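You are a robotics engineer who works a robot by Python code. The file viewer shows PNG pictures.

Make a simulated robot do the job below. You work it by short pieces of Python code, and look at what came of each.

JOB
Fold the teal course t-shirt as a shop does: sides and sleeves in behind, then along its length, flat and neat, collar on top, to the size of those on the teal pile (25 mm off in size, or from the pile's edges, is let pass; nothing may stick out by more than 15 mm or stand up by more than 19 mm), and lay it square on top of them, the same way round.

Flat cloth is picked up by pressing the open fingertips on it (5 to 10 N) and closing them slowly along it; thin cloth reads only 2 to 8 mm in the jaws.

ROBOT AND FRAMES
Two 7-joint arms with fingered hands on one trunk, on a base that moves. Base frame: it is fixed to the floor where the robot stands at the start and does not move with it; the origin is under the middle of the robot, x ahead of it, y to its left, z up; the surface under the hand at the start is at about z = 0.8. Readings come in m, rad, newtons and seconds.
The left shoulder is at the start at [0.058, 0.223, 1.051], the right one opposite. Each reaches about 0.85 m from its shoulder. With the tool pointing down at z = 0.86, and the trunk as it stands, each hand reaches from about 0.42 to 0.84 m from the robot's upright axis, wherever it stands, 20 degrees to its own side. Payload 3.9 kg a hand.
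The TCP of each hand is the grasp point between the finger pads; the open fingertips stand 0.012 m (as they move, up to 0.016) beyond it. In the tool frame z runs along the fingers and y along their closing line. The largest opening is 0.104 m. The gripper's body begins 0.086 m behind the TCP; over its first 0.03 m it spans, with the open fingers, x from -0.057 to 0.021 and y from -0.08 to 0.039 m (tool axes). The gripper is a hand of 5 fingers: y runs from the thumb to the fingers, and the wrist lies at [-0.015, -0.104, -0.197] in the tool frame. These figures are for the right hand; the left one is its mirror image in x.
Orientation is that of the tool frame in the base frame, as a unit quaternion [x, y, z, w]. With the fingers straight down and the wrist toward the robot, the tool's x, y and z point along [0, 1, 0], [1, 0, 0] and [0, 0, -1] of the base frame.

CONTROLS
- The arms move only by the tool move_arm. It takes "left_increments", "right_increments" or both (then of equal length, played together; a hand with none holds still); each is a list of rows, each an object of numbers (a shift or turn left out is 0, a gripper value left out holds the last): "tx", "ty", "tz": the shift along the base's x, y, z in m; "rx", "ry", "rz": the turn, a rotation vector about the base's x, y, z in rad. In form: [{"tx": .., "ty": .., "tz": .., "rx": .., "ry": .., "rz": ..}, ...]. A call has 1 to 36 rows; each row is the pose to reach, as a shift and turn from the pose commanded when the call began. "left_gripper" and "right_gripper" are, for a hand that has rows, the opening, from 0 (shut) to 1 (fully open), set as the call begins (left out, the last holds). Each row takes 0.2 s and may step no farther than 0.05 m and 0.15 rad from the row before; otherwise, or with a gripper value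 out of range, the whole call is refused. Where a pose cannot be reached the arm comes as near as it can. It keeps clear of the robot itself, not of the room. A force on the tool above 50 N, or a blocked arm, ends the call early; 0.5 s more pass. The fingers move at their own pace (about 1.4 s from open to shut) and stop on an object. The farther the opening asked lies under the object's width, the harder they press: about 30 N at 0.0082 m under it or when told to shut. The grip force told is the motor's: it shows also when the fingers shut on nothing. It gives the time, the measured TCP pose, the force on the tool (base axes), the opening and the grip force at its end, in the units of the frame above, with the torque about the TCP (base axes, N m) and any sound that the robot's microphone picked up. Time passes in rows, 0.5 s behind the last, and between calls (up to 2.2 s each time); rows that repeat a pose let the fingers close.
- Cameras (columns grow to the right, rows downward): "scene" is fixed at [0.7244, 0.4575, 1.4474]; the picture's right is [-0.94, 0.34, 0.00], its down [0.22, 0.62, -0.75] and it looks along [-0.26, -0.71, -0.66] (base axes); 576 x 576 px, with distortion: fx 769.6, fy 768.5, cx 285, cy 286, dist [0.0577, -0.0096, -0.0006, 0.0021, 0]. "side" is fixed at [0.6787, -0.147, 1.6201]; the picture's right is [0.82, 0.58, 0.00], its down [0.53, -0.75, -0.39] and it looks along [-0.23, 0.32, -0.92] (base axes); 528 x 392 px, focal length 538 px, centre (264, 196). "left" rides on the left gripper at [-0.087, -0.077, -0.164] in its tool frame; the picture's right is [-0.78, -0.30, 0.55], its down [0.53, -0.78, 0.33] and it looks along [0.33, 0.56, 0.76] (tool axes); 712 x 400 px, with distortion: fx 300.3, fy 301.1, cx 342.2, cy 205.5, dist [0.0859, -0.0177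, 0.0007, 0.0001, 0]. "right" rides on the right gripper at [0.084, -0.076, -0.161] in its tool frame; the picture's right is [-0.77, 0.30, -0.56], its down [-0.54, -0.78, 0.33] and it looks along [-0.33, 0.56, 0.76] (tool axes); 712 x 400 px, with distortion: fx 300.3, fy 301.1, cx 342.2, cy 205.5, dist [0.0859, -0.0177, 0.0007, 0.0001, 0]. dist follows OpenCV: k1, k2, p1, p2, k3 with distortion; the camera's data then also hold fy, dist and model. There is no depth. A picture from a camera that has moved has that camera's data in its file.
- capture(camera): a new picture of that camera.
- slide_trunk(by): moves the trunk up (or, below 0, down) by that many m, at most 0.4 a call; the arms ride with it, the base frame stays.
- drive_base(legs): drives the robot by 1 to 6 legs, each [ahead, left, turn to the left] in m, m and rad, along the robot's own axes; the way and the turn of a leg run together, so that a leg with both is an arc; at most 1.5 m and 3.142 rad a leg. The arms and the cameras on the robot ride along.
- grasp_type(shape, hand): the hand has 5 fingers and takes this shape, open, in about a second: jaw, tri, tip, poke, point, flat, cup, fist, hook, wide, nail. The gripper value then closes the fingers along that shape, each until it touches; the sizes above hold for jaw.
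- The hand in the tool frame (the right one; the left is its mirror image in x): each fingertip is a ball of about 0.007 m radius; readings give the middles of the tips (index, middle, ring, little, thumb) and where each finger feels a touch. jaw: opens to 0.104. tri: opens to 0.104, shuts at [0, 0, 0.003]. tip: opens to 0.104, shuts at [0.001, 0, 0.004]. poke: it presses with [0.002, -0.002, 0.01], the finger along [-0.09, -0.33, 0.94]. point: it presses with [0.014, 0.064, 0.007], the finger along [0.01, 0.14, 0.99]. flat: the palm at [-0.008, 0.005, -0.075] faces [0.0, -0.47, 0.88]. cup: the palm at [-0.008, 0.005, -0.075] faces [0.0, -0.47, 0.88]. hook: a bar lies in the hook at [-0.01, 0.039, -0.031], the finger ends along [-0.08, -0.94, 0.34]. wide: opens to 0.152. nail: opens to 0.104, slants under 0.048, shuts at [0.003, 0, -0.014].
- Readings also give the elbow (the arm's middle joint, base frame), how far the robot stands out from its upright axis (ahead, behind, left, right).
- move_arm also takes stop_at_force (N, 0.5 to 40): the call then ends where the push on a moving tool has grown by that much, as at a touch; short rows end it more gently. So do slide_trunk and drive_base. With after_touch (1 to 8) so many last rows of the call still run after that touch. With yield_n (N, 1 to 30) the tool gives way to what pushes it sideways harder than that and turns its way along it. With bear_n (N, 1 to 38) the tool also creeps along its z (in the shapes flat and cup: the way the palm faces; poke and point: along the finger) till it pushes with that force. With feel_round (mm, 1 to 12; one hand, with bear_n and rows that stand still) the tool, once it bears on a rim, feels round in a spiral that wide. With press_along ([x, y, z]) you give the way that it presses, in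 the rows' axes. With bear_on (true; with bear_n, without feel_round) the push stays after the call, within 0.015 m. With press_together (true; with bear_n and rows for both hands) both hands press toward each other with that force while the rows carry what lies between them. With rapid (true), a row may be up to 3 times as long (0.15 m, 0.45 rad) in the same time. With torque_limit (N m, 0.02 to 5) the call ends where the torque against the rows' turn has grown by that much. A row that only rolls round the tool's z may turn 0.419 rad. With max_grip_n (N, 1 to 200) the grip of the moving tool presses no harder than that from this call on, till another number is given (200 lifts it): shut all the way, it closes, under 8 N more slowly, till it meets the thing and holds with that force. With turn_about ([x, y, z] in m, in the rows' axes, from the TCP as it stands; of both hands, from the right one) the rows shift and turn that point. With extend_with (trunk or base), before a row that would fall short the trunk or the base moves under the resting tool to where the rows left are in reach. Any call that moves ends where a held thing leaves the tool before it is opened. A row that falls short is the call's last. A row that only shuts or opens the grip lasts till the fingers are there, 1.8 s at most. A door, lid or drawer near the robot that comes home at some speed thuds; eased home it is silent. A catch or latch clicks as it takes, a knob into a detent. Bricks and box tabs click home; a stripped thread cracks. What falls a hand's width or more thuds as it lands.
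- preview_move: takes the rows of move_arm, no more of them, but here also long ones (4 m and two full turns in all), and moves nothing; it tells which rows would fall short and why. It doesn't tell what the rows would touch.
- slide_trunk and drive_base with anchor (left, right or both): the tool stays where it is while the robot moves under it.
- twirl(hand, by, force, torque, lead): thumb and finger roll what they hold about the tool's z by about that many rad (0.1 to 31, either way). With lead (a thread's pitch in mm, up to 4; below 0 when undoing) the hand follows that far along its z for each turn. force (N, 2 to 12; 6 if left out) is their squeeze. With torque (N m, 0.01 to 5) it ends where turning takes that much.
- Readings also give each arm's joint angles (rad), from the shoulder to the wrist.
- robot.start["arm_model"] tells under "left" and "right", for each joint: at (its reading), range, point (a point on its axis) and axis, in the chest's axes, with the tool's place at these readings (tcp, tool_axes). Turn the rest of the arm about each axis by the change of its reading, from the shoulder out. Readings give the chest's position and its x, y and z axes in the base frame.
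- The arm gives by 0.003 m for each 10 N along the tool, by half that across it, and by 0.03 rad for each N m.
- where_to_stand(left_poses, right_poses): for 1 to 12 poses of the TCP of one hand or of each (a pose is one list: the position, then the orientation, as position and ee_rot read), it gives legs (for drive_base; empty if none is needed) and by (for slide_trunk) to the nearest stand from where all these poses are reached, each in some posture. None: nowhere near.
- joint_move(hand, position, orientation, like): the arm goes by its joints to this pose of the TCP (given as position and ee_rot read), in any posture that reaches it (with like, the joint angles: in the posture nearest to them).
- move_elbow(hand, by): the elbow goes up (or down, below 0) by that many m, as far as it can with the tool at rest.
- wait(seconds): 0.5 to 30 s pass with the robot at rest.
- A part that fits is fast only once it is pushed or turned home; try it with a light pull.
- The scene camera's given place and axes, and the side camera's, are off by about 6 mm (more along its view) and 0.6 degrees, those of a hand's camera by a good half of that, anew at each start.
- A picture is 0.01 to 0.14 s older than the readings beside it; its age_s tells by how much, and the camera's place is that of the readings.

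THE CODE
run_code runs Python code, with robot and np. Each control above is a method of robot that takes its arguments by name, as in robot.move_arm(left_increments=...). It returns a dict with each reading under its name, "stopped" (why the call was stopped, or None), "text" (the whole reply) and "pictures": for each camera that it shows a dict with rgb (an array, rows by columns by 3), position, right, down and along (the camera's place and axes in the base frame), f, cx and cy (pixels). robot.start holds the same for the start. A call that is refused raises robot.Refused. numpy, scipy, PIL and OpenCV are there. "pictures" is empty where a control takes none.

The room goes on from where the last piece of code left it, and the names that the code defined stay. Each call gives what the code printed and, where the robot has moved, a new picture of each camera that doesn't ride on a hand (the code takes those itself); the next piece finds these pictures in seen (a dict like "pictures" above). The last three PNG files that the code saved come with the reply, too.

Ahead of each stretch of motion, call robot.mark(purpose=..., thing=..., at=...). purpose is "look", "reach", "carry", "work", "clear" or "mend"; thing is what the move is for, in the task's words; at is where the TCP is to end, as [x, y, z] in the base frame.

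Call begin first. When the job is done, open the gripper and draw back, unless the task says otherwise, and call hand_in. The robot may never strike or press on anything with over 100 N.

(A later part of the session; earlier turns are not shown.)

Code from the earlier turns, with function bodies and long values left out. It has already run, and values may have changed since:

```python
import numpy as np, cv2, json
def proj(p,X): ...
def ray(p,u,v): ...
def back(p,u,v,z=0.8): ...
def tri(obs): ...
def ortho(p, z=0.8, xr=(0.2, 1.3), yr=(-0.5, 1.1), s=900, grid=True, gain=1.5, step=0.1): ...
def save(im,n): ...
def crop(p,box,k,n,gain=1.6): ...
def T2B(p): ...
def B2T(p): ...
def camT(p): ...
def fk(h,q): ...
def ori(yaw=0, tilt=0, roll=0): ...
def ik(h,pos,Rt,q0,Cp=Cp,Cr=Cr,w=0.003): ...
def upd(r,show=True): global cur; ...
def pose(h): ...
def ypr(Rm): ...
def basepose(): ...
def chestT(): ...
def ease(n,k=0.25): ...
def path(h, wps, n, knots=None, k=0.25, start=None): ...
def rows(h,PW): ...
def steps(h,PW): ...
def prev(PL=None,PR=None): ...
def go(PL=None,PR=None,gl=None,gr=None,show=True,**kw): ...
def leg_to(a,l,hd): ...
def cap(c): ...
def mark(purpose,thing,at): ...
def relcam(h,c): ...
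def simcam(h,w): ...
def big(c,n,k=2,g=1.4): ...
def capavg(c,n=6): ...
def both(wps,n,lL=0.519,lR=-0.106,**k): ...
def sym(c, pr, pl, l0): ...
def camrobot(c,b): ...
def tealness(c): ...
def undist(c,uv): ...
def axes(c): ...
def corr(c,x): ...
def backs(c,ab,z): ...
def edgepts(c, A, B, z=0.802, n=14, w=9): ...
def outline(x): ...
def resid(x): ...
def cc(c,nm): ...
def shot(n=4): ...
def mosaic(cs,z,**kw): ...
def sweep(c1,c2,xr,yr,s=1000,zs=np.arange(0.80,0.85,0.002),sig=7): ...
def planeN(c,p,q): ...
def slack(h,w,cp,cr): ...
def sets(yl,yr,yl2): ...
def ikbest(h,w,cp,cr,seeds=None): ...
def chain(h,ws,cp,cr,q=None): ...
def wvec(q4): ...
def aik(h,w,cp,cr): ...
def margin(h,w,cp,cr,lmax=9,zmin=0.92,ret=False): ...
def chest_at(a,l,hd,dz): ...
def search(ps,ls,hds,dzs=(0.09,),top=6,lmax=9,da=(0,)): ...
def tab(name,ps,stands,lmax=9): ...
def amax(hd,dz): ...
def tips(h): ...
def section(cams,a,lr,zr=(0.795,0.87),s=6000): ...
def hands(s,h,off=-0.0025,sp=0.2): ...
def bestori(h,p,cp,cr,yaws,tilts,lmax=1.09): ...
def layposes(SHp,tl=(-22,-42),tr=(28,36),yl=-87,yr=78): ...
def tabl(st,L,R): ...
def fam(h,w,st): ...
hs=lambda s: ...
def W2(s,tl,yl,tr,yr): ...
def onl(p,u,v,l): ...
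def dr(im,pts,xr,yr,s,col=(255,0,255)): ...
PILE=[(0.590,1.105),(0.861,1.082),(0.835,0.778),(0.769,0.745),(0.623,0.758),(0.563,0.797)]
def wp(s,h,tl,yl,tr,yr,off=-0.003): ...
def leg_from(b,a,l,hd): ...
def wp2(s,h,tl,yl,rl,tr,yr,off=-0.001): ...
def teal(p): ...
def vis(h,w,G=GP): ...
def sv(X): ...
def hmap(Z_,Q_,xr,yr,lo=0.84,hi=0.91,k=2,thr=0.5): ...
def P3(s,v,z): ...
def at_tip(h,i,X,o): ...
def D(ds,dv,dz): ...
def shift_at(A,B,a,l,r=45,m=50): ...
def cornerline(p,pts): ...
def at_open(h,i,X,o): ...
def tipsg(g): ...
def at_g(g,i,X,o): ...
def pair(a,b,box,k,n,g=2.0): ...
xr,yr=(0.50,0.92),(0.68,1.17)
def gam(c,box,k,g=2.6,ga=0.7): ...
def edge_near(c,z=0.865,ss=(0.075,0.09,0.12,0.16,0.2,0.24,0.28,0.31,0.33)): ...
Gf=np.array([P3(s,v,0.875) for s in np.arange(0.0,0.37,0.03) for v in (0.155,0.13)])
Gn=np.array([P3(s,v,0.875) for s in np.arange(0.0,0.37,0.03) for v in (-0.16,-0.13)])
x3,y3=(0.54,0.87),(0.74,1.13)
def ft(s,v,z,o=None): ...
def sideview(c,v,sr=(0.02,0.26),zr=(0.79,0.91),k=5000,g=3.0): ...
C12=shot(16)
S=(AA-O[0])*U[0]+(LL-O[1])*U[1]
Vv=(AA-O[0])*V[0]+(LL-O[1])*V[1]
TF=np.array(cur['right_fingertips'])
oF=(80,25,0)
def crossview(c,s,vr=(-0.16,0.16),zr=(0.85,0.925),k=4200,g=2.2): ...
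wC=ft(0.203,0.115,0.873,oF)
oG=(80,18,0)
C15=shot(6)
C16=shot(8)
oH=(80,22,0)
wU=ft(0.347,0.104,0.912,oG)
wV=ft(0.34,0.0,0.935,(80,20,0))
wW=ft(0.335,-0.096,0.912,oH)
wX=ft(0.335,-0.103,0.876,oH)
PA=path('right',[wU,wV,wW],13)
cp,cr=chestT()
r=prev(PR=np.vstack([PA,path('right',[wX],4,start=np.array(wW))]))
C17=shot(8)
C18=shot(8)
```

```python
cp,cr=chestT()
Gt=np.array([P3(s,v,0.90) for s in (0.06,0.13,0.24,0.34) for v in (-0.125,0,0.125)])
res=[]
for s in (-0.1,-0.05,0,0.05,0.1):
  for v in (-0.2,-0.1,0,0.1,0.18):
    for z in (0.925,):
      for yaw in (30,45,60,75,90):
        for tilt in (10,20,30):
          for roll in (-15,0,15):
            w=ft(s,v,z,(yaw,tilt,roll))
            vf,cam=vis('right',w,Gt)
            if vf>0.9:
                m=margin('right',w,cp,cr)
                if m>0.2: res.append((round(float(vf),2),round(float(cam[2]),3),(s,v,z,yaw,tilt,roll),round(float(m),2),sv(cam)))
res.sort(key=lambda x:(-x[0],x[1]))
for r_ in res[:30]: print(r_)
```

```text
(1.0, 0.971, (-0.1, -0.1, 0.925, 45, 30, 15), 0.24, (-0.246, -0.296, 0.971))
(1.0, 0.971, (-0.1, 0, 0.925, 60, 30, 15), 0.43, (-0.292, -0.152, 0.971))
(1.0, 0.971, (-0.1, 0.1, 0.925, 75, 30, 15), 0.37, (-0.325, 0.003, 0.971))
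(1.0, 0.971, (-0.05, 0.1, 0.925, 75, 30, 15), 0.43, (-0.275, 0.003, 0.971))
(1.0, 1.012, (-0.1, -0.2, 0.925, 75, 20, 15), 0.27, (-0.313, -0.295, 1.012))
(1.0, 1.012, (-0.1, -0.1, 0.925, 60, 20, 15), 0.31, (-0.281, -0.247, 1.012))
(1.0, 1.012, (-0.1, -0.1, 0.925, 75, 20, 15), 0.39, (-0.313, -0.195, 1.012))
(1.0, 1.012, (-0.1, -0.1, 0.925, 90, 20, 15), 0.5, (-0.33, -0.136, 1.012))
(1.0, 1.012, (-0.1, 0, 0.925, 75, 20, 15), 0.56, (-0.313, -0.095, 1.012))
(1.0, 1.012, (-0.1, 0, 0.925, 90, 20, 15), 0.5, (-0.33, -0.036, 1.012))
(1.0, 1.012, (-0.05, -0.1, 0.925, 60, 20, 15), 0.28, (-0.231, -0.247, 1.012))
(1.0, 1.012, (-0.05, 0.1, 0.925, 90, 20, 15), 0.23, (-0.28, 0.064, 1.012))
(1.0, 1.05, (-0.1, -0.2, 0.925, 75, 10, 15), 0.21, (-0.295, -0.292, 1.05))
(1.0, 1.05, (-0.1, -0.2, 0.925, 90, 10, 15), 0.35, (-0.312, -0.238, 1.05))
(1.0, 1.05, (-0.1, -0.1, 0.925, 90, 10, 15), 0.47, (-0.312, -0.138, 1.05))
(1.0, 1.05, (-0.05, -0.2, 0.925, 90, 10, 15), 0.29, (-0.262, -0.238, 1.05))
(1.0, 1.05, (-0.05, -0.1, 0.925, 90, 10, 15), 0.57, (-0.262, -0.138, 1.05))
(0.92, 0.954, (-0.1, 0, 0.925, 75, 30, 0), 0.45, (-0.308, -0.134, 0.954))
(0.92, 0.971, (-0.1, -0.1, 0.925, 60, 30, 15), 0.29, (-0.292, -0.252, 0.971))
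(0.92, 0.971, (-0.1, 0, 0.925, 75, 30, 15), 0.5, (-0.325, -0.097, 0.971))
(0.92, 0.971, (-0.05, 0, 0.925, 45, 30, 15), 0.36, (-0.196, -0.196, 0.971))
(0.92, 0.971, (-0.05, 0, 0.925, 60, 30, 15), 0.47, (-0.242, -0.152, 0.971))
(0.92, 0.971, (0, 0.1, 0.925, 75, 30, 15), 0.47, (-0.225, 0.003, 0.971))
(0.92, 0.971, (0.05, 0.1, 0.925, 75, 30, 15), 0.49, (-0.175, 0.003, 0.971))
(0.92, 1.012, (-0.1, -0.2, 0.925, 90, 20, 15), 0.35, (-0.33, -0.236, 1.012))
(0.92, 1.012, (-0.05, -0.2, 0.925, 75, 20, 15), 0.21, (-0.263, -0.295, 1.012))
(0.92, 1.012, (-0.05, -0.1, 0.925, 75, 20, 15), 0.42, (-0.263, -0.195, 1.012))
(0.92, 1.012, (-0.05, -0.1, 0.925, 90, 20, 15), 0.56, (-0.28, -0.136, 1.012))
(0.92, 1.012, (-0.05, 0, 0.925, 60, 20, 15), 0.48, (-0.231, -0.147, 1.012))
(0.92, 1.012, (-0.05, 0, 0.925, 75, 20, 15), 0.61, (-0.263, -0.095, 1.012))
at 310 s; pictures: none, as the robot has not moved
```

```python
wZ=ft(-0.07,0.10,0.875,(75,31,15))
wps=[ft(0.335,-0.103,0.912,oH),ft(0.26,-0.07,0.94,(80,22,2)),ft(0.08,0.03,0.94,(77,26,9)),ft(-0.04,0.09,0.912,(75,30,14)),wZ]
PA=path('right',wps,20)
for w in PA[1::2]:
    Rm=ori(*w[3:6]); T=w[:3]+TF@Rm.T
    print(sv(T[1]),T[:,2].min().round(3),sv(simcam('right',w)['position']),sv(w[:3]+Rm@np.array([-0.015,-0.104,-0.197])),round(float(margin('right',w,cp,cr)),2))
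print(vis('right',wZ,Gt))
r=prev(PR=PA); assert 'every row is in reach' in r['text']
```

```text
(0.335, -0.103, 0.9) 0.9 (0.123, -0.218, 0.962) (0.074, -0.123, 0.986) 0.67
(0.318, -0.096, 0.927) 0.927 (0.106, -0.21, 0.989) (0.057, -0.114, 1.012) 0.61
(0.253, -0.067, 0.939) 0.939 (0.039, -0.176, 1.004) (-0.008, -0.08, 1.024) 0.57
(0.198, -0.038, 0.939) 0.939 (-0.018, -0.144, 1.004) (-0.065, -0.047, 1.021) 0.61
(0.141, -0.005, 0.94) 0.938 (-0.075, -0.11, 1.002) (-0.123, -0.012, 1.014) 0.71
(0.085, 0.027, 0.939) 0.935 (-0.133, -0.077, 0.997) (-0.182, 0.021, 1.005) 0.63
(0.027, 0.058, 0.933) 0.927 (-0.194, -0.045, 0.987) (-0.243, 0.053, 0.989) 0.56
(-0.028, 0.085, 0.917) 0.908 (-0.251, -0.015, 0.965) (-0.299, 0.083, 0.962) 0.48
(-0.059, 0.096, 0.892) 0.882 (-0.283, -0.001, 0.937) (-0.331, 0.097, 0.932) 0.39
(-0.07, 0.099, 0.874) 0.863 (-0.295, 0.003, 0.917) (-0.343, 0.102, 0.912) 0.32
(np.float64(0.6666666666666666), array([0.67410298, 0.45694994, 0.91725863]))
right steps (np.float64(0.038), 0.026)
every row is in reach
right fingertips at the last pose, as now bent (base frame): [[0.929, 0.405, 0.876], [0.954, 0.406, 0.872], [0.969, 0.39, 0.867], [0.979, 0.357, 0.861], [0.885, 0.376, 0.881]]
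at 310 s; pictures: scene, side
```

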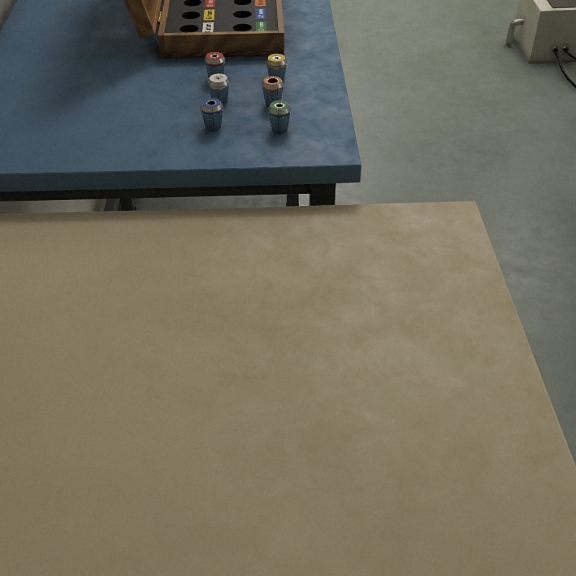

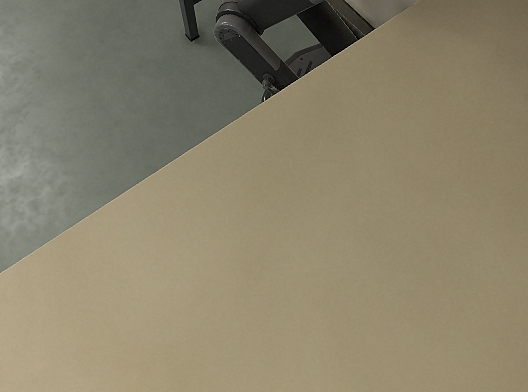

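```python
Gt2=np.array([P3(s,v,z) for s in (0.06,0.13,0.24,0.34) for v in (-0.145,0,0.145) for z in (0.885,0.91)])
res=[]
for s in (-0.12,-0.08,-0.04):
  for v in (0,0.05,0.1,0.15):
      for yaw in (55,65,75,85):
        for tilt in (32,38,44):
          for roll in (5,15,25):
            w=ft(s,v,0.9,(yaw,tilt,roll)); dz=0.925-simcam('right',w)['position'][2]; w[2]+=dz
            Rm=ori(*w[3:6]); wr=w[:3]+Rm@np.array([-0.015,-0.104,-0.197])
            vf,cam=vis('right',w,Gt2)
            if vf>0.9 and wr[2]>0.895:
                m=margin('right',w,cp,cr)
                if m>0.15: res.append((round(float(vf),2),round(float(m),2),(s,v,round(0.9+dz,3),yaw,tilt,roll),sv(cam),round(wr[2],3)))
res.sort(key=lambda x:(-x[0],-x[1]))
for r_ in res[:20]: print(r_)
```

```text
(1.0, 0.43, (-0.12, 0, np.float64(0.881), 75, 32, 25), (-0.355, -0.07, 0.925), np.float64(0.903))
(1.0, 0.43, (-0.04, 0, np.float64(0.881), 85, 32, 25), (-0.283, -0.028, 0.925), np.float64(0.903))
(1.0, 0.42, (-0.12, 0, np.float64(0.881), 55, 32, 25), (-0.317, -0.146, 0.925), np.float64(0.903))
(1.0, 0.42, (-0.12, 0, np.float64(0.881), 65, 32, 25), (-0.339, -0.11, 0.925), np.float64(0.903))
(1.0, 0.42, (-0.08, 0, np.float64(0.881), 75, 32, 25), (-0.315, -0.07, 0.925), np.float64(0.903))
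(1.0, 0.42, (-0.04, 0, np.float64(0.881), 75, 32, 25), (-0.275, -0.07, 0.925), np.float64(0.903))
(1.0, 0.41, (-0.08, 0, np.float64(0.881), 65, 32, 25), (-0.299, -0.11, 0.925), np.float64(0.903))
(1.0, 0.41, (-0.04, 0.05, np.float64(0.881), 75, 32, 25), (-0.275, -0.02, 0.925), np.float64(0.903))
(1.0, 0.4, (-0.12, 0.05, np.float64(0.881), 65, 32, 25), (-0.339, -0.06, 0.925), np.float64(0.903))
(1.0, 0.4, (-0.08, 0, np.float64(0.881), 55, 32, 25), (-0.277, -0.146, 0.925), np.float64(0.903))
(1.0, 0.4, (-0.04, 0, np.float64(0.881), 65, 32, 25), (-0.259, -0.11, 0.925), np.float64(0.903))
(1.0, 0.39, (-0.12, 0.05, np.float64(0.912), 65, 38, 15), (-0.328, -0.086, 0.925), np.float64(0.916))
(1.0, 0.39, (-0.12, 0.1, np.float64(0.932), 55, 44, 25), (-0.32, -0.048, 0.925), np.float64(0.9))
(1.0, 0.39, (-0.08, 0.1, np.float64(0.932), 55, 44, 25), (-0.28, -0.048, 0.925), np.float64(0.9))
(1.0, 0.39, (-0.04, 0, np.float64(0.881), 55, 32, 25), (-0.237, -0.146, 0.925), np.float64(0.903))
(1.0, 0.38, (-0.12, 0, np.float64(0.912), 55, 38, 15), (-0.301, -0.17, 0.925), np.float64(0.916))
(1.0, 0.38, (-0.08, 0, np.float64(0.881), 85, 32, 25), (-0.323, -0.028, 0.925), np.float64(0.903))
(1.0, 0.38, (-0.08, 0.05, np.float64(0.881), 65, 32, 25), (-0.299, -0.06, 0.925), np.float64(0.903))
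(1.0, 0.38, (-0.04, 0.05, np.float64(0.881), 65, 32, 25), (-0.259, -0.06, 0.925), np.float64(0.903))
(1.0, 0.37, (-0.08, 0.05, np.float64(0.881), 75, 32, 25), (-0.315, -0.02, 0.925), np.float64(0.903))
at 310 s; pictures: none, as the robot has not moved
```

```python
wZ=ft(-0.05,0.05,0.90,(73,36,20))
print(vis('right',wZ,Gt2))
wps=[ft(0.335,-0.103,0.912,oH),ft(0.26,-0.075,0.94,(80,23,2)),ft(0.09,-0.005,0.945,(77,29,11)),ft(-0.02,0.04,0.925,(74,34,18)),wZ]
PA=path('right',wps,19)
for w in PA[1::3]:
    Rm=ori(*w[3:6]); T=w[:3]+TF@Rm.T
    print(sv(T[1]),T[:,2].min().round(3),sv(simcam('right',w)['position']),sv(w[:3]+Rm@np.array([-0.015,-0.104,-0.197])))
r=prev(PR=PA); assert 'every row is in reach' in r['text']
mark('clear','teal t-shirt',wZ[:3])
go(PR=PA); C19=shot(16)
big(C19['right'],'r1.png',2,1.8)
print(sv(C19['right']['position']))
save(np.vstack([crossview(C19['right'],s,zr=(0.83,0.925)) for s in (0.13,0.335)]),'s.png')
pair(C12['left'],C19['left'],(280,130,460,370),3,'p.png',1.8)
```

```text
(np.float64(0.875), array([0.63041728, 0.47608712, 0.92470941]))
(0.335, -0.103, 0.9) 0.9 (0.123, -0.218, 0.961) (0.074, -0.123, 0.986)
(0.284, -0.085, 0.936) 0.936 (0.07, -0.196, 0.997) (0.022, -0.1, 1.019)
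(0.197, -0.05, 0.941) 0.94 (-0.021, -0.156, 0.999) (-0.068, -0.058, 1.013)
(0.112, -0.015, 0.944) 0.938 (-0.11, -0.115, 0.994) (-0.158, -0.016, 0.998)
(0.027, 0.021, 0.938) 0.926 (-0.199, -0.074, 0.978) (-0.246, 0.025, 0.972)
(-0.037, 0.045, 0.913) 0.898 (-0.266, -0.047, 0.942) (-0.311, 0.052, 0.929)
right steps (np.float64(0.037), 0.035)
every row is in reach
right fingertips at the last pose, as now bent (base frame): [[0.891, 0.442, 0.902], [0.916, 0.444, 0.897], [0.931, 0.428, 0.89], [0.941, 0.397, 0.88], [0.846, 0.412, 0.904]]
t 314.3 stopped None
  left [0.5544 0.9245 1.2755] ypr [-51.7 -19.   -2. ] F [ 0.3 -0.1 -0.5] open 0.0326 gf 0.0 elb [0.3  1.08 1.36]
  right [0.7024 0.6282 0.8227] ypr [73.1 35.8 20.4] F [-0.3  0.1  0.1] open 0.0 gf 0.1 elb [0.45 0.37 1.03]
(-0.285, -0.038, 0.919)
at 314 s; pictures: scene, side, r1.png, s.png, p.png
```

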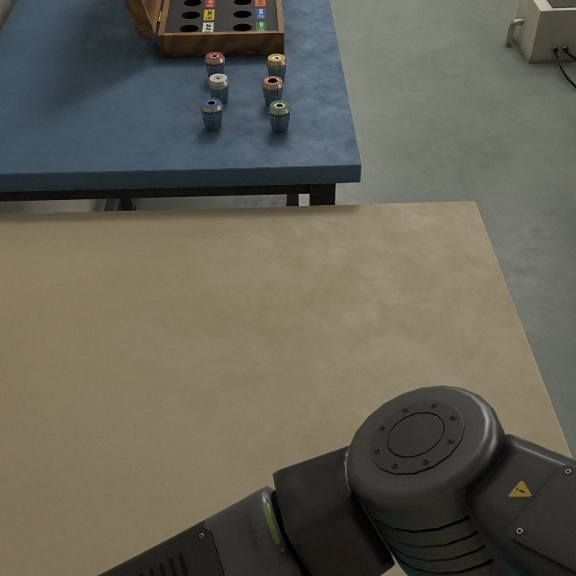

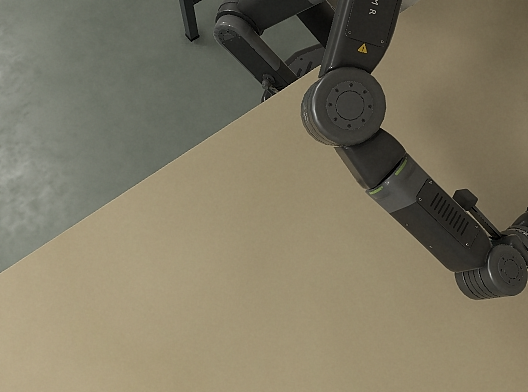

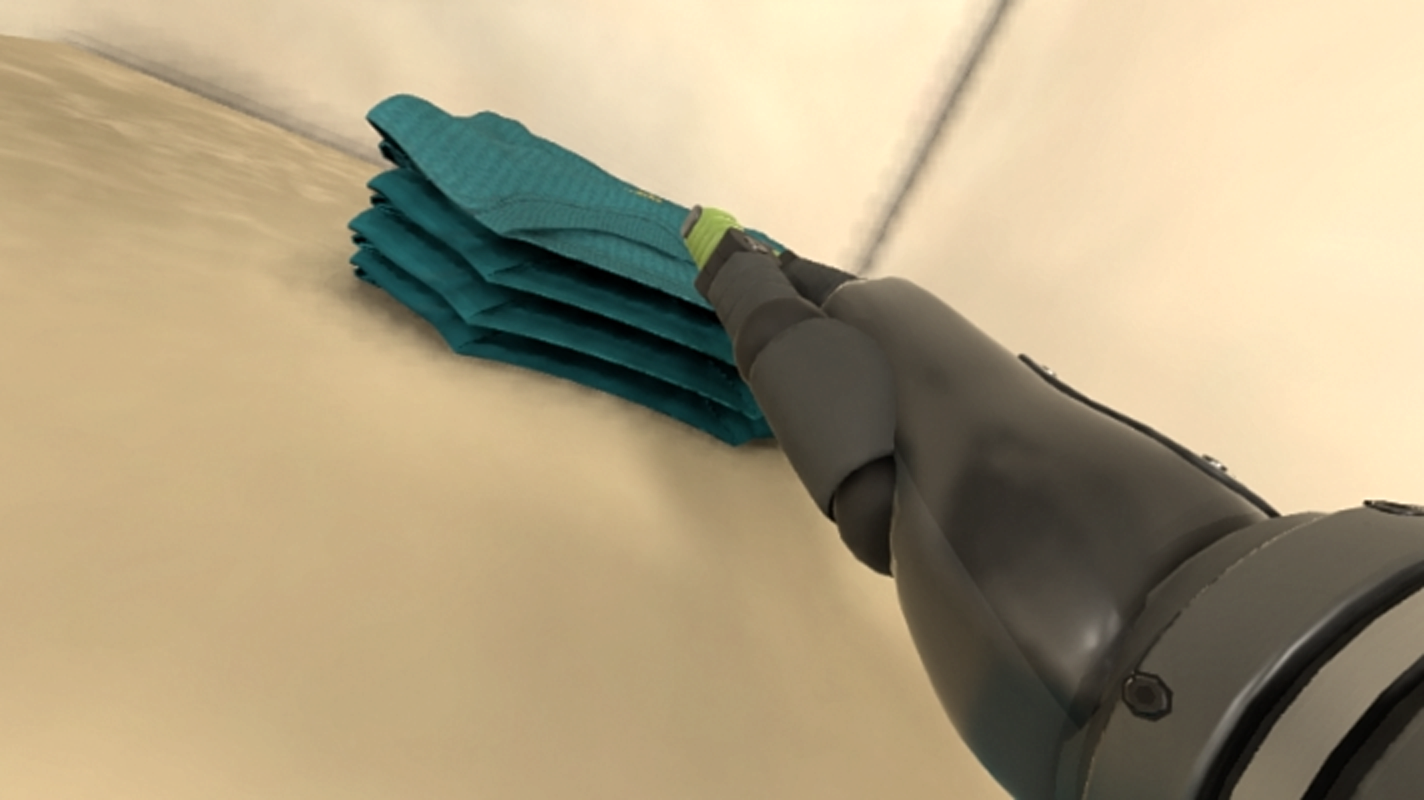

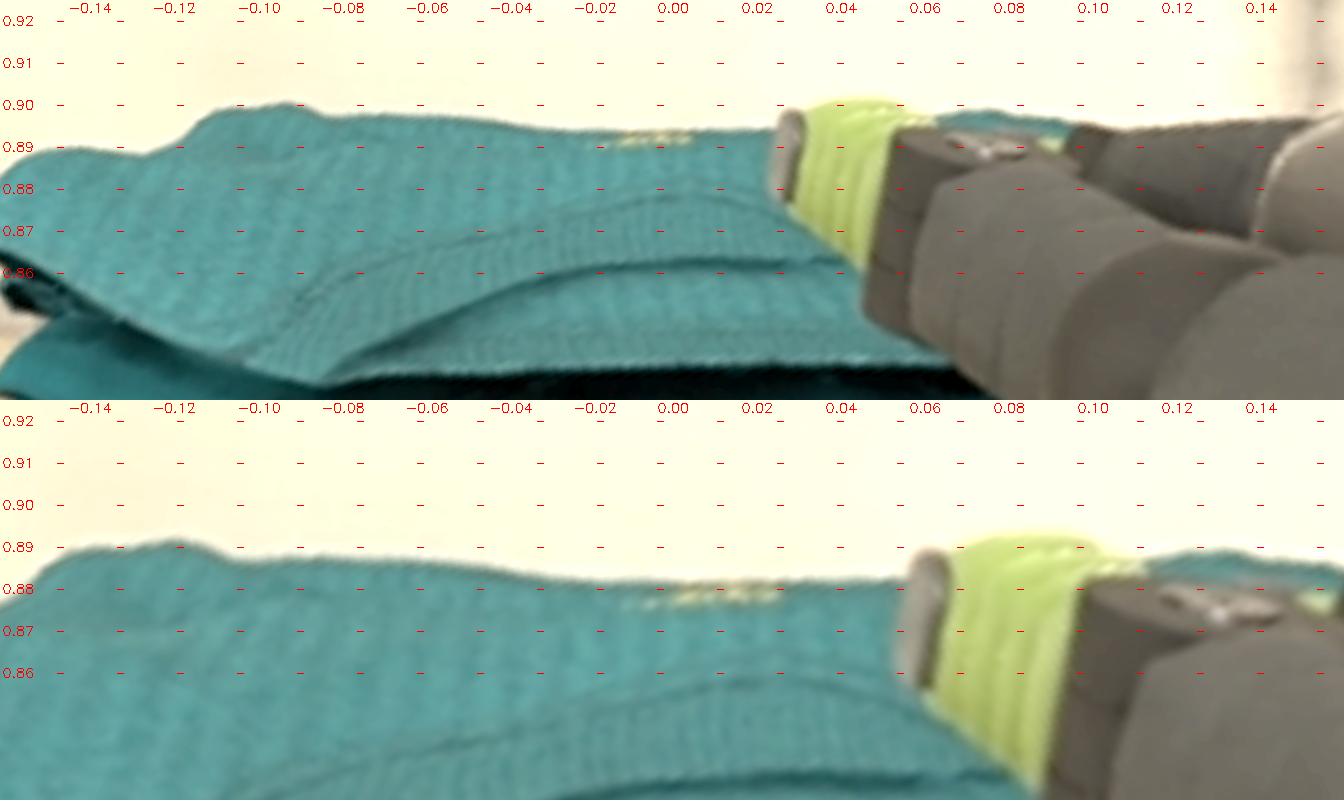

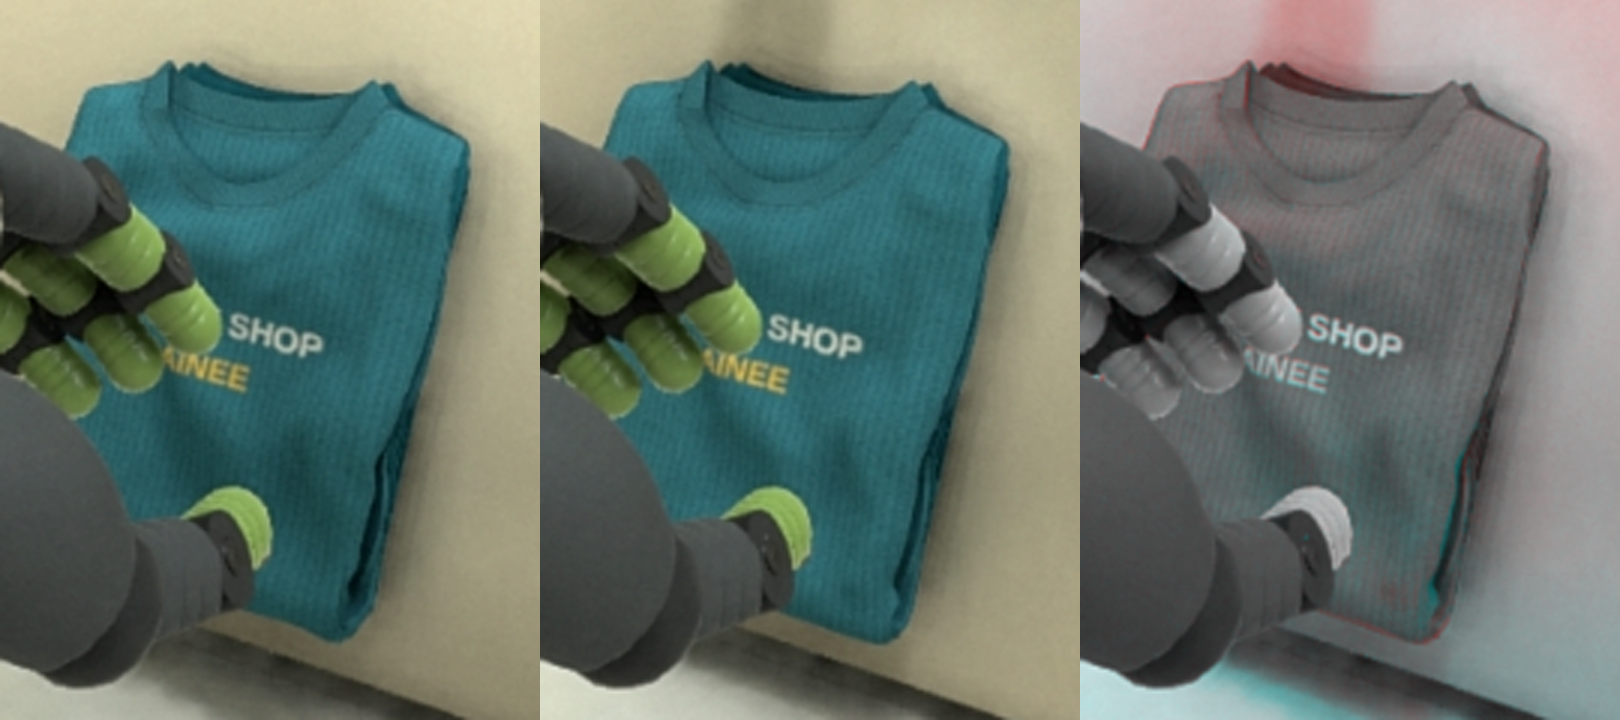

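```python
cp,cr=chestT()
wF=[0.845,0.765,1.115,66,-14,6]
print(vis('right',wF),vis('right',wF,Gf),vis('right',wF,Gn),margin('right',wF,cp,cr))
PA=path('right',[[0.745,0.655,0.94,71,20,15],wF],15)
for w in PA[1::3]:
    Rm=ori(*w[3:6]); T=w[:3]+TF@Rm.T
    print(sv(T[1]),T[:,2].min().round(3),T[:,0].max().round(3),round(float(margin('right',w,cp,cr)),2))
p,Rm=pose('left'); PL=np.array([np.r_[p,ypr(Rm)]]*len(PA))
r=prev(PL=PL,PR=PA); assert 'every row is in reach' in r['text']
mark('clear','teal t-shirt',wF[:3])
go(PL=PL,PR=PA,gl=1.0); C20=shot(16)
big(C20['right'],'r2.png',2,1.8)
save(np.hstack([dr(mosaic([c],0.876,xr=xr,yr=yr,s=1600,step=0.05,gain=2.1),PILE,xr,yr,1600) for c in (C20['right'],C20['left'])]),'m.png')
print(edge_near(C20['left'],ss=(0.06,0.075,0.09,0.12,0.16,0.2,0.24,0.28,0.31,0.33)))
```

```text
(np.float64(0.8240740740740741), array([0.77024868, 0.76179119, 1.29611114])) (np.float64(1.0), array([0.77024868, 0.76179119, 1.29611114])) (np.float64(0.4230769230769231), array([0.77024868, 0.76179119, 1.29611114])) 0.2623162737345458
(-0.043, 0.057, 0.916) 0.901 0.787 0.44
(-0.013, 0.087, 0.978) 0.97 0.817 0.61
(0.027, 0.122, 1.032) 1.03 0.853 0.61
(0.076, 0.16, 1.077) 1.077 0.894 0.5
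(0.118, 0.191, 1.105) 1.105 0.928 0.3
left steps (np.float64(0.0), 0.0)
right steps (np.float64(0.03), 0.081)
every row is in reach
left fingertips at the last pose, as now bent (base frame): [[0.808, 0.696, 1.264], [0.824, 0.702, 1.265], [0.839, 0.706, 1.267], [0.856, 0.707, 1.277], [0.798, 0.737, 1.281]]
right fingertips at the last pose, as now bent (base frame): [[1.092, 0.556, 1.114], [1.113, 0.547, 1.104], [1.126, 0.529, 1.112], [1.133, 0.5, 1.127], [1.053, 0.552, 1.151]]
t 318.4 stopped None
  left [0.555  0.925  1.2752] ypr [-51.7 -19.   -2. ] F [ 0.2 -0.2 -0.3] open 0.0989 gf 0.0 elb [0.3  1.08 1.36]
  right [0.8449 0.7649 1.1149] ypr [ 66.3 -14.2   5.9] F [-0.1 -0.3  0.3] open 0.0 gf 0.2 elb [0.61 0.59 1.19]
[-0.1446, -0.1448, -0.144, -0.1442, -0.145, -0.1432, -0.143, -0.1428, -0.1432, -0.1424]
at 318 s; pictures: scene, side, r2.png, m.png
```

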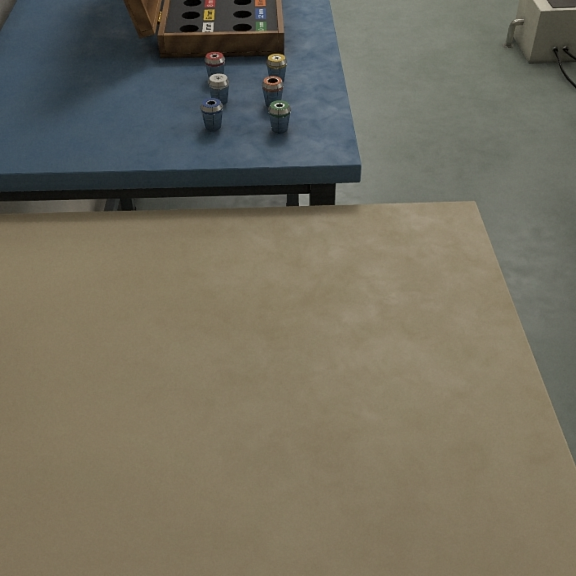

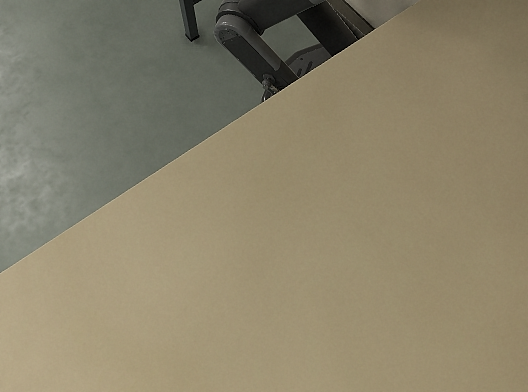

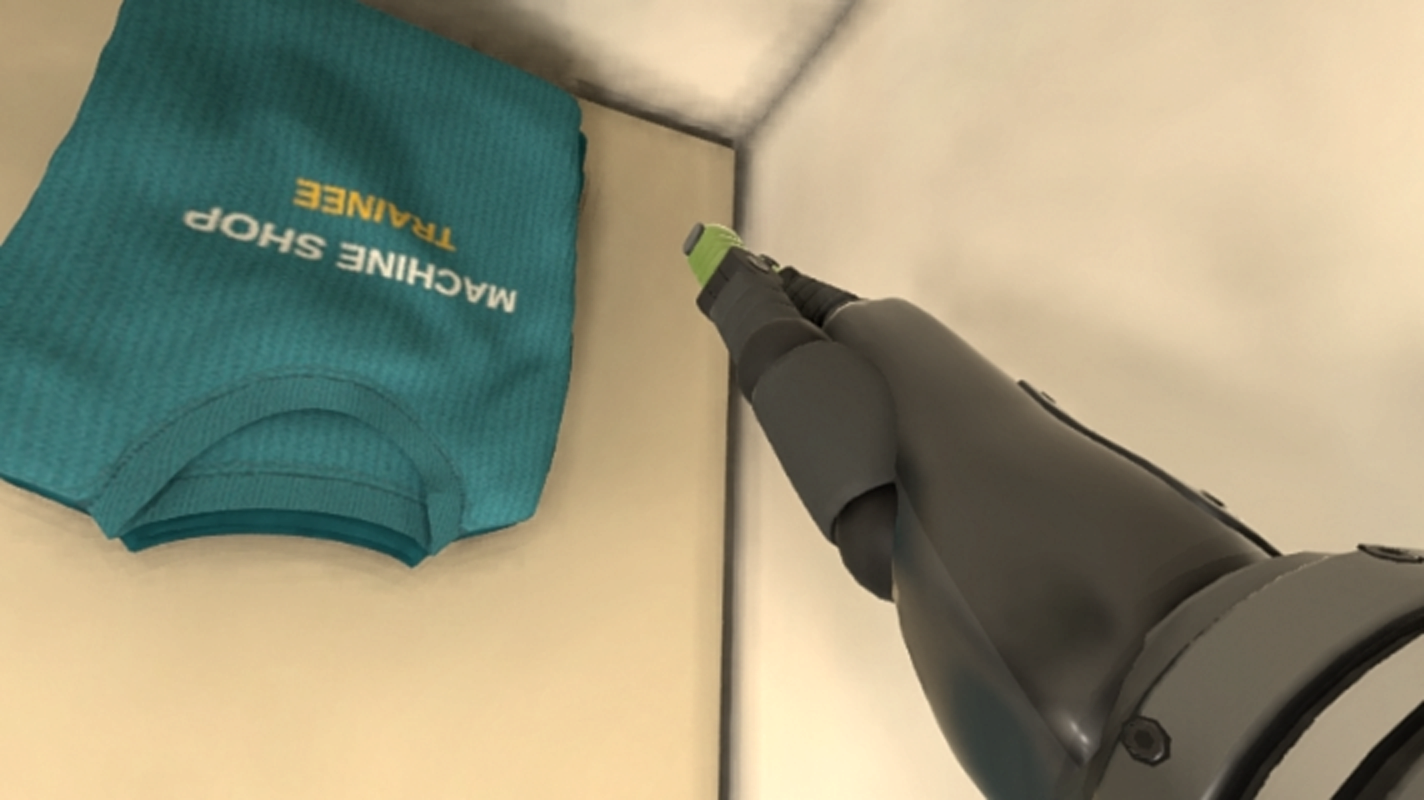

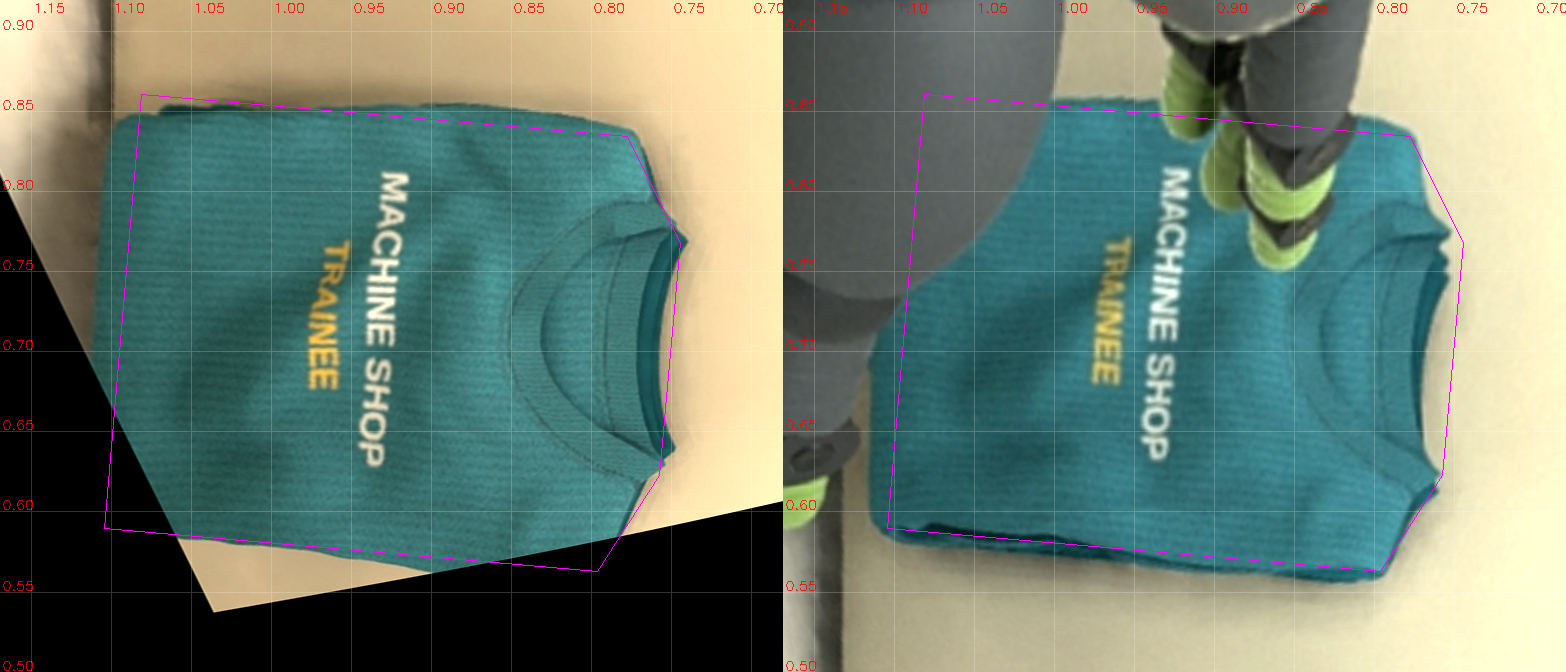

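```python
Z9,Q9=sweep(C20['left'],C20['right'],x3,y3,zs=np.arange(0.855,0.915,0.001),sig=7)
save(hmap(Z9,Q9,x3,y3,k=3,thr=0.45),'h.png')
m=(Q9>0.6)&(S>0.05)&(S<0.35)&(abs(Vv)<0.125); print(m.sum(),np.percentile(Z9[m],[5,25,50,75,95,99]))
def edge_far(c,z,ss=(0.045,0.06,0.08,0.1,0.12,0.14,0.16,0.2,0.24)):
    out=[]
    for s in ss:
        vs=np.arange(0.18,0.10,-0.0002); q=proj(c,np.array([P3(s,v,z) for v in vs])).astype(np.float32)
        px=cv2.remap(c['rgb'].astype(np.float32),q[None,:,0],q[None,:,1],cv2.INTER_LINEAR)[0]
        R_=px[:,0]; i0=np.argmax(px[:,0]<0.65*px[:,1]); hi=np.median(R_[max(i0-50,0):max(i0-25,1)]); lo=R_[i0:i0+25].min()
        j=np.argmax(R_[max(i0-30,0):]<(hi+lo)/2)+max(i0-30,0); out.append(round(float(vs[j]),4))
    return out
print(sv(C20['right']['position']))
for z in (0.87,0.88): print(z,edge_far(C20['right'],z))
print('left',edge_far(C20['left'],0.88,ss=(0.045,0.06,0.2,0.23)))
save(np.hstack([gam(c['left'],(375,140,460,360),6,2.0) for c in (C19,C20)]),'l.png')
save(gam(C20['right'],(220,30,320,280),5,2.2),'c.png')
```

```text
25310 [0.864 0.878 0.88  0.887 0.892 0.899]
(0.014, 0.072, 1.299)
0.87 [0.1428, 0.1448, 0.1472, 0.1478, 0.1488, 0.1488, 0.1476, 0.143, 0.1374]
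0.88 [0.1412, 0.143, 0.1458, 0.1462, 0.1472, 0.1474, 0.1456, 0.1404, 0.1358]
left [0.1384, 0.1428, 0.1432, 0.141]
at 318 s; pictures: h.png, l.png, c.png
```

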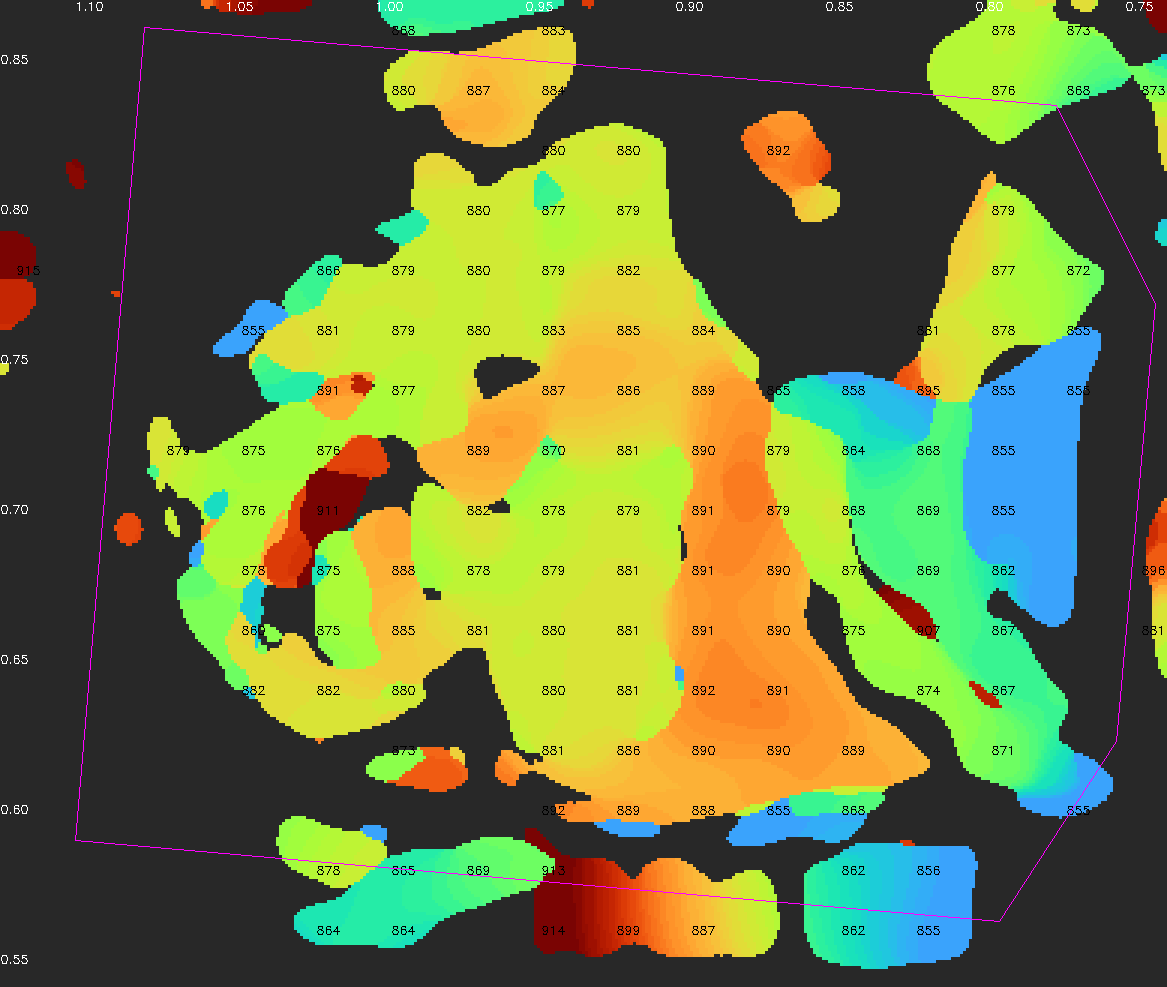

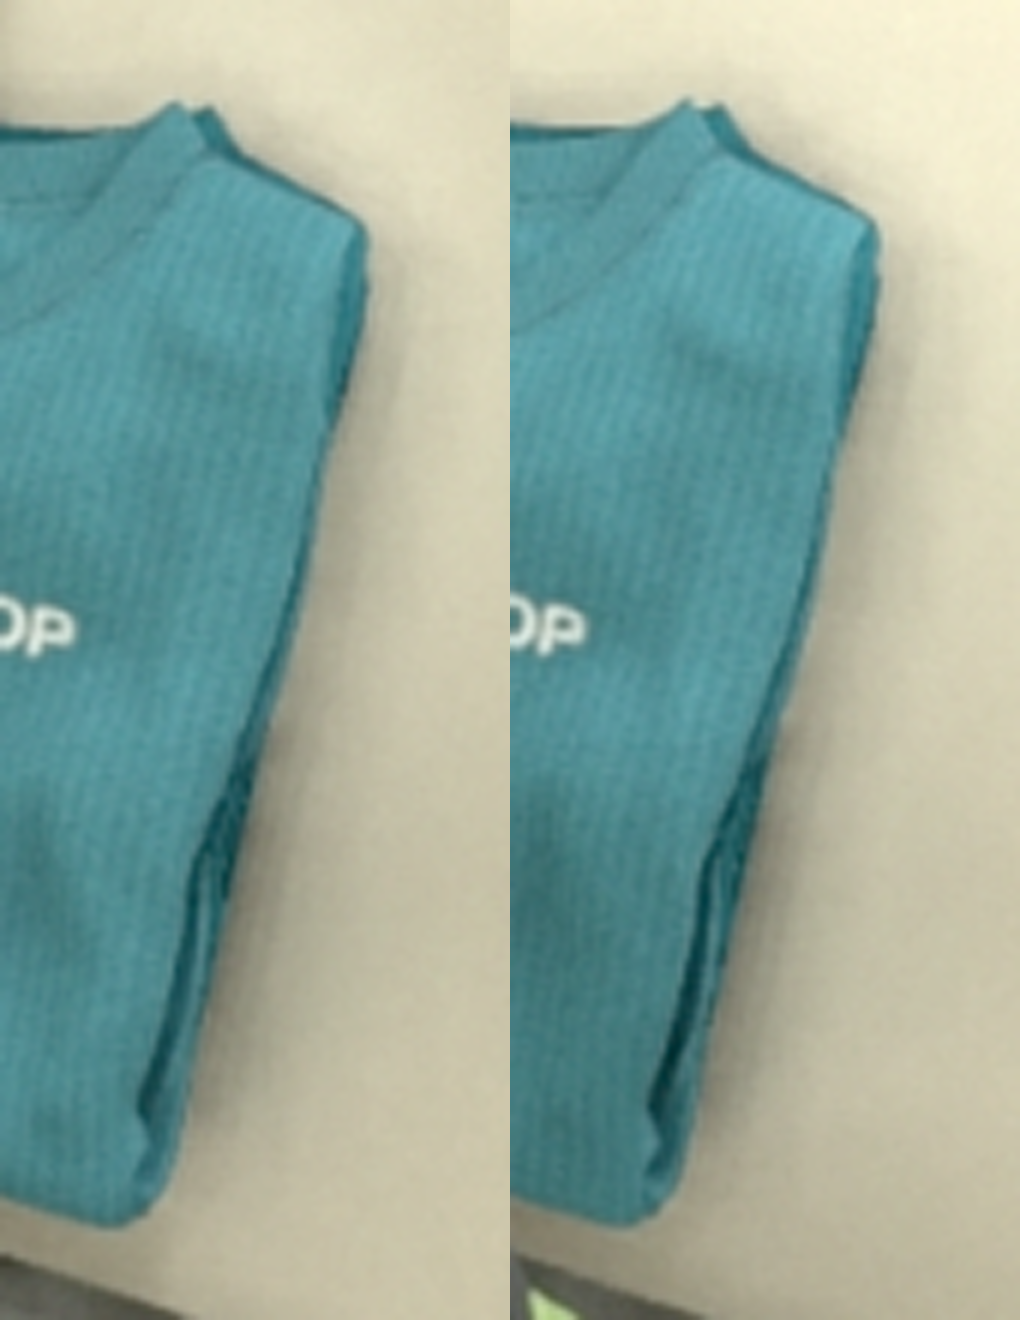

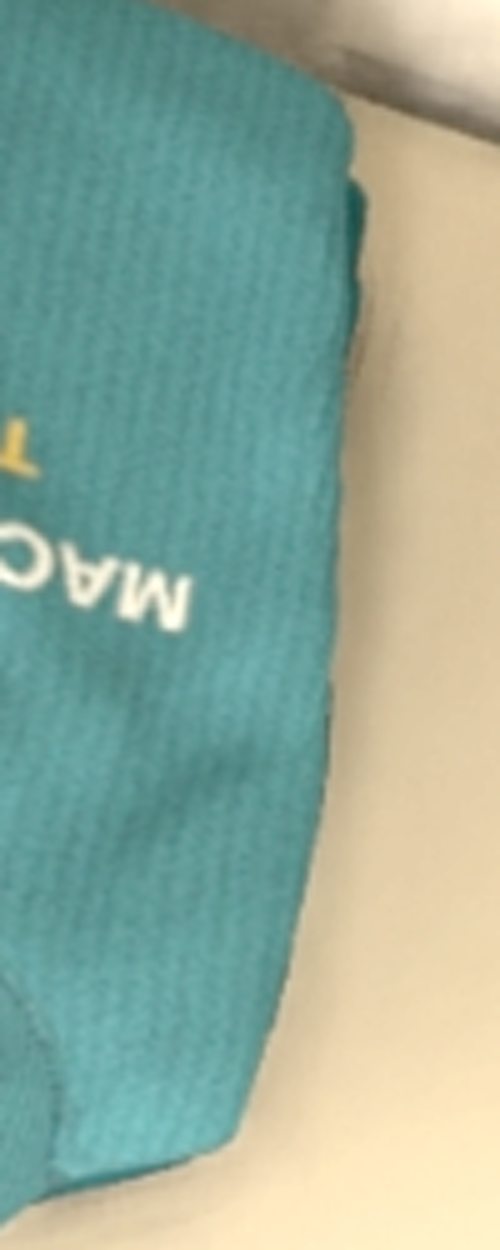

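```python
mark('clear','teal t-shirt',pose('right')[0])
upd(robot.grasp_type(shape='jaw',hand='right'))
C21=shot(8)
save(np.vstack([np.clip(C21[k]['rgb']*1.7,0,255).astype(np.uint8) for k in ('right','left')]),'f.png')
print(edge_near(C21['left'],ss=(0.06,0.09,0.12,0.16,0.2,0.28,0.33)),edge_far(C21['right'],0.875))
```

```text
t 319.3 stopped None
  left [0.555  0.925  1.2753] ypr [-51.7 -19.   -2. ] F [ 0.3 -0.1 -0.3] open 0.0989 gf 0.1 elb [0.3  1.08 1.36]
  right [0.8449 0.7647 1.115 ] ypr [ 66.3 -14.1   5.9] F [-0.  -0.3  0.3] open 0.0998 gf 0.1 elb [0.61 0.59 1.19]
[-0.1446, -0.144, -0.144, -0.1452, -0.143, -0.143, -0.1426] [0.1426, 0.1444, 0.1472, 0.148, 0.1484, 0.149, 0.1472, 0.1422, 0.1376]
at 319 s; pictures: scene, side, f.png
```

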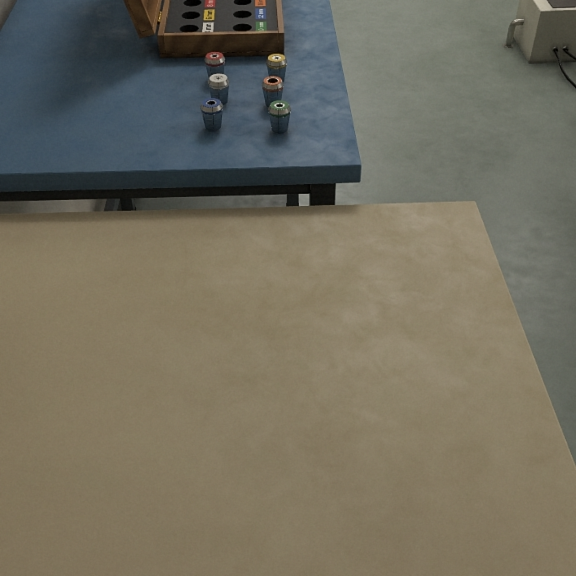

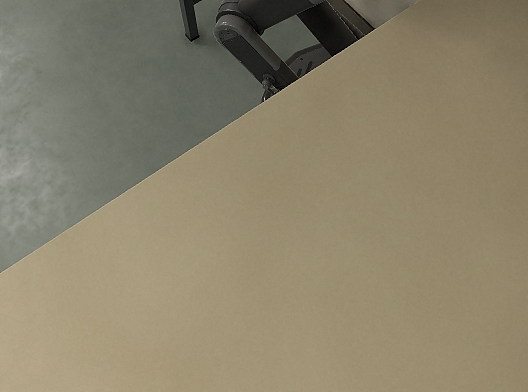

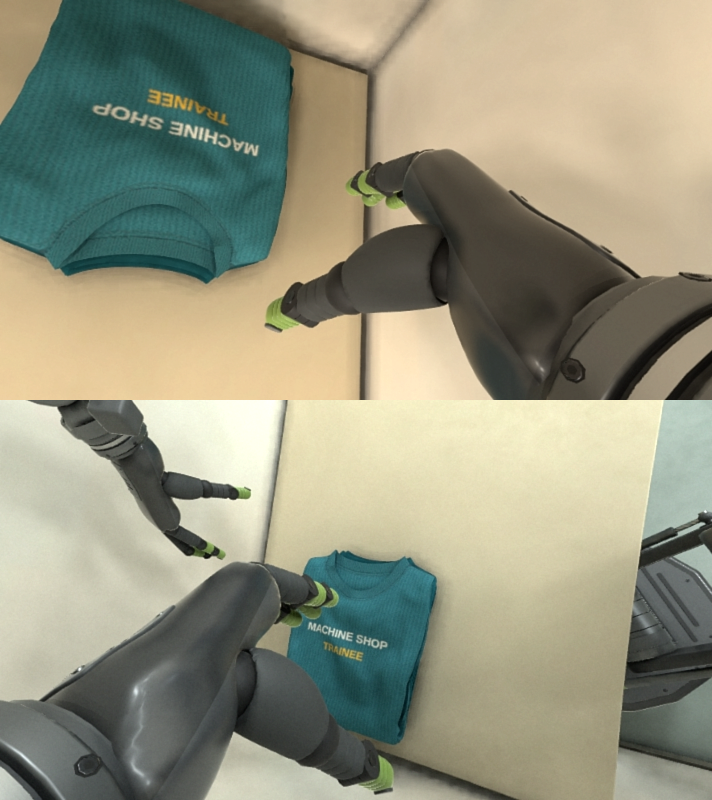

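Request:
hand_in()

```text
Handed in.
```

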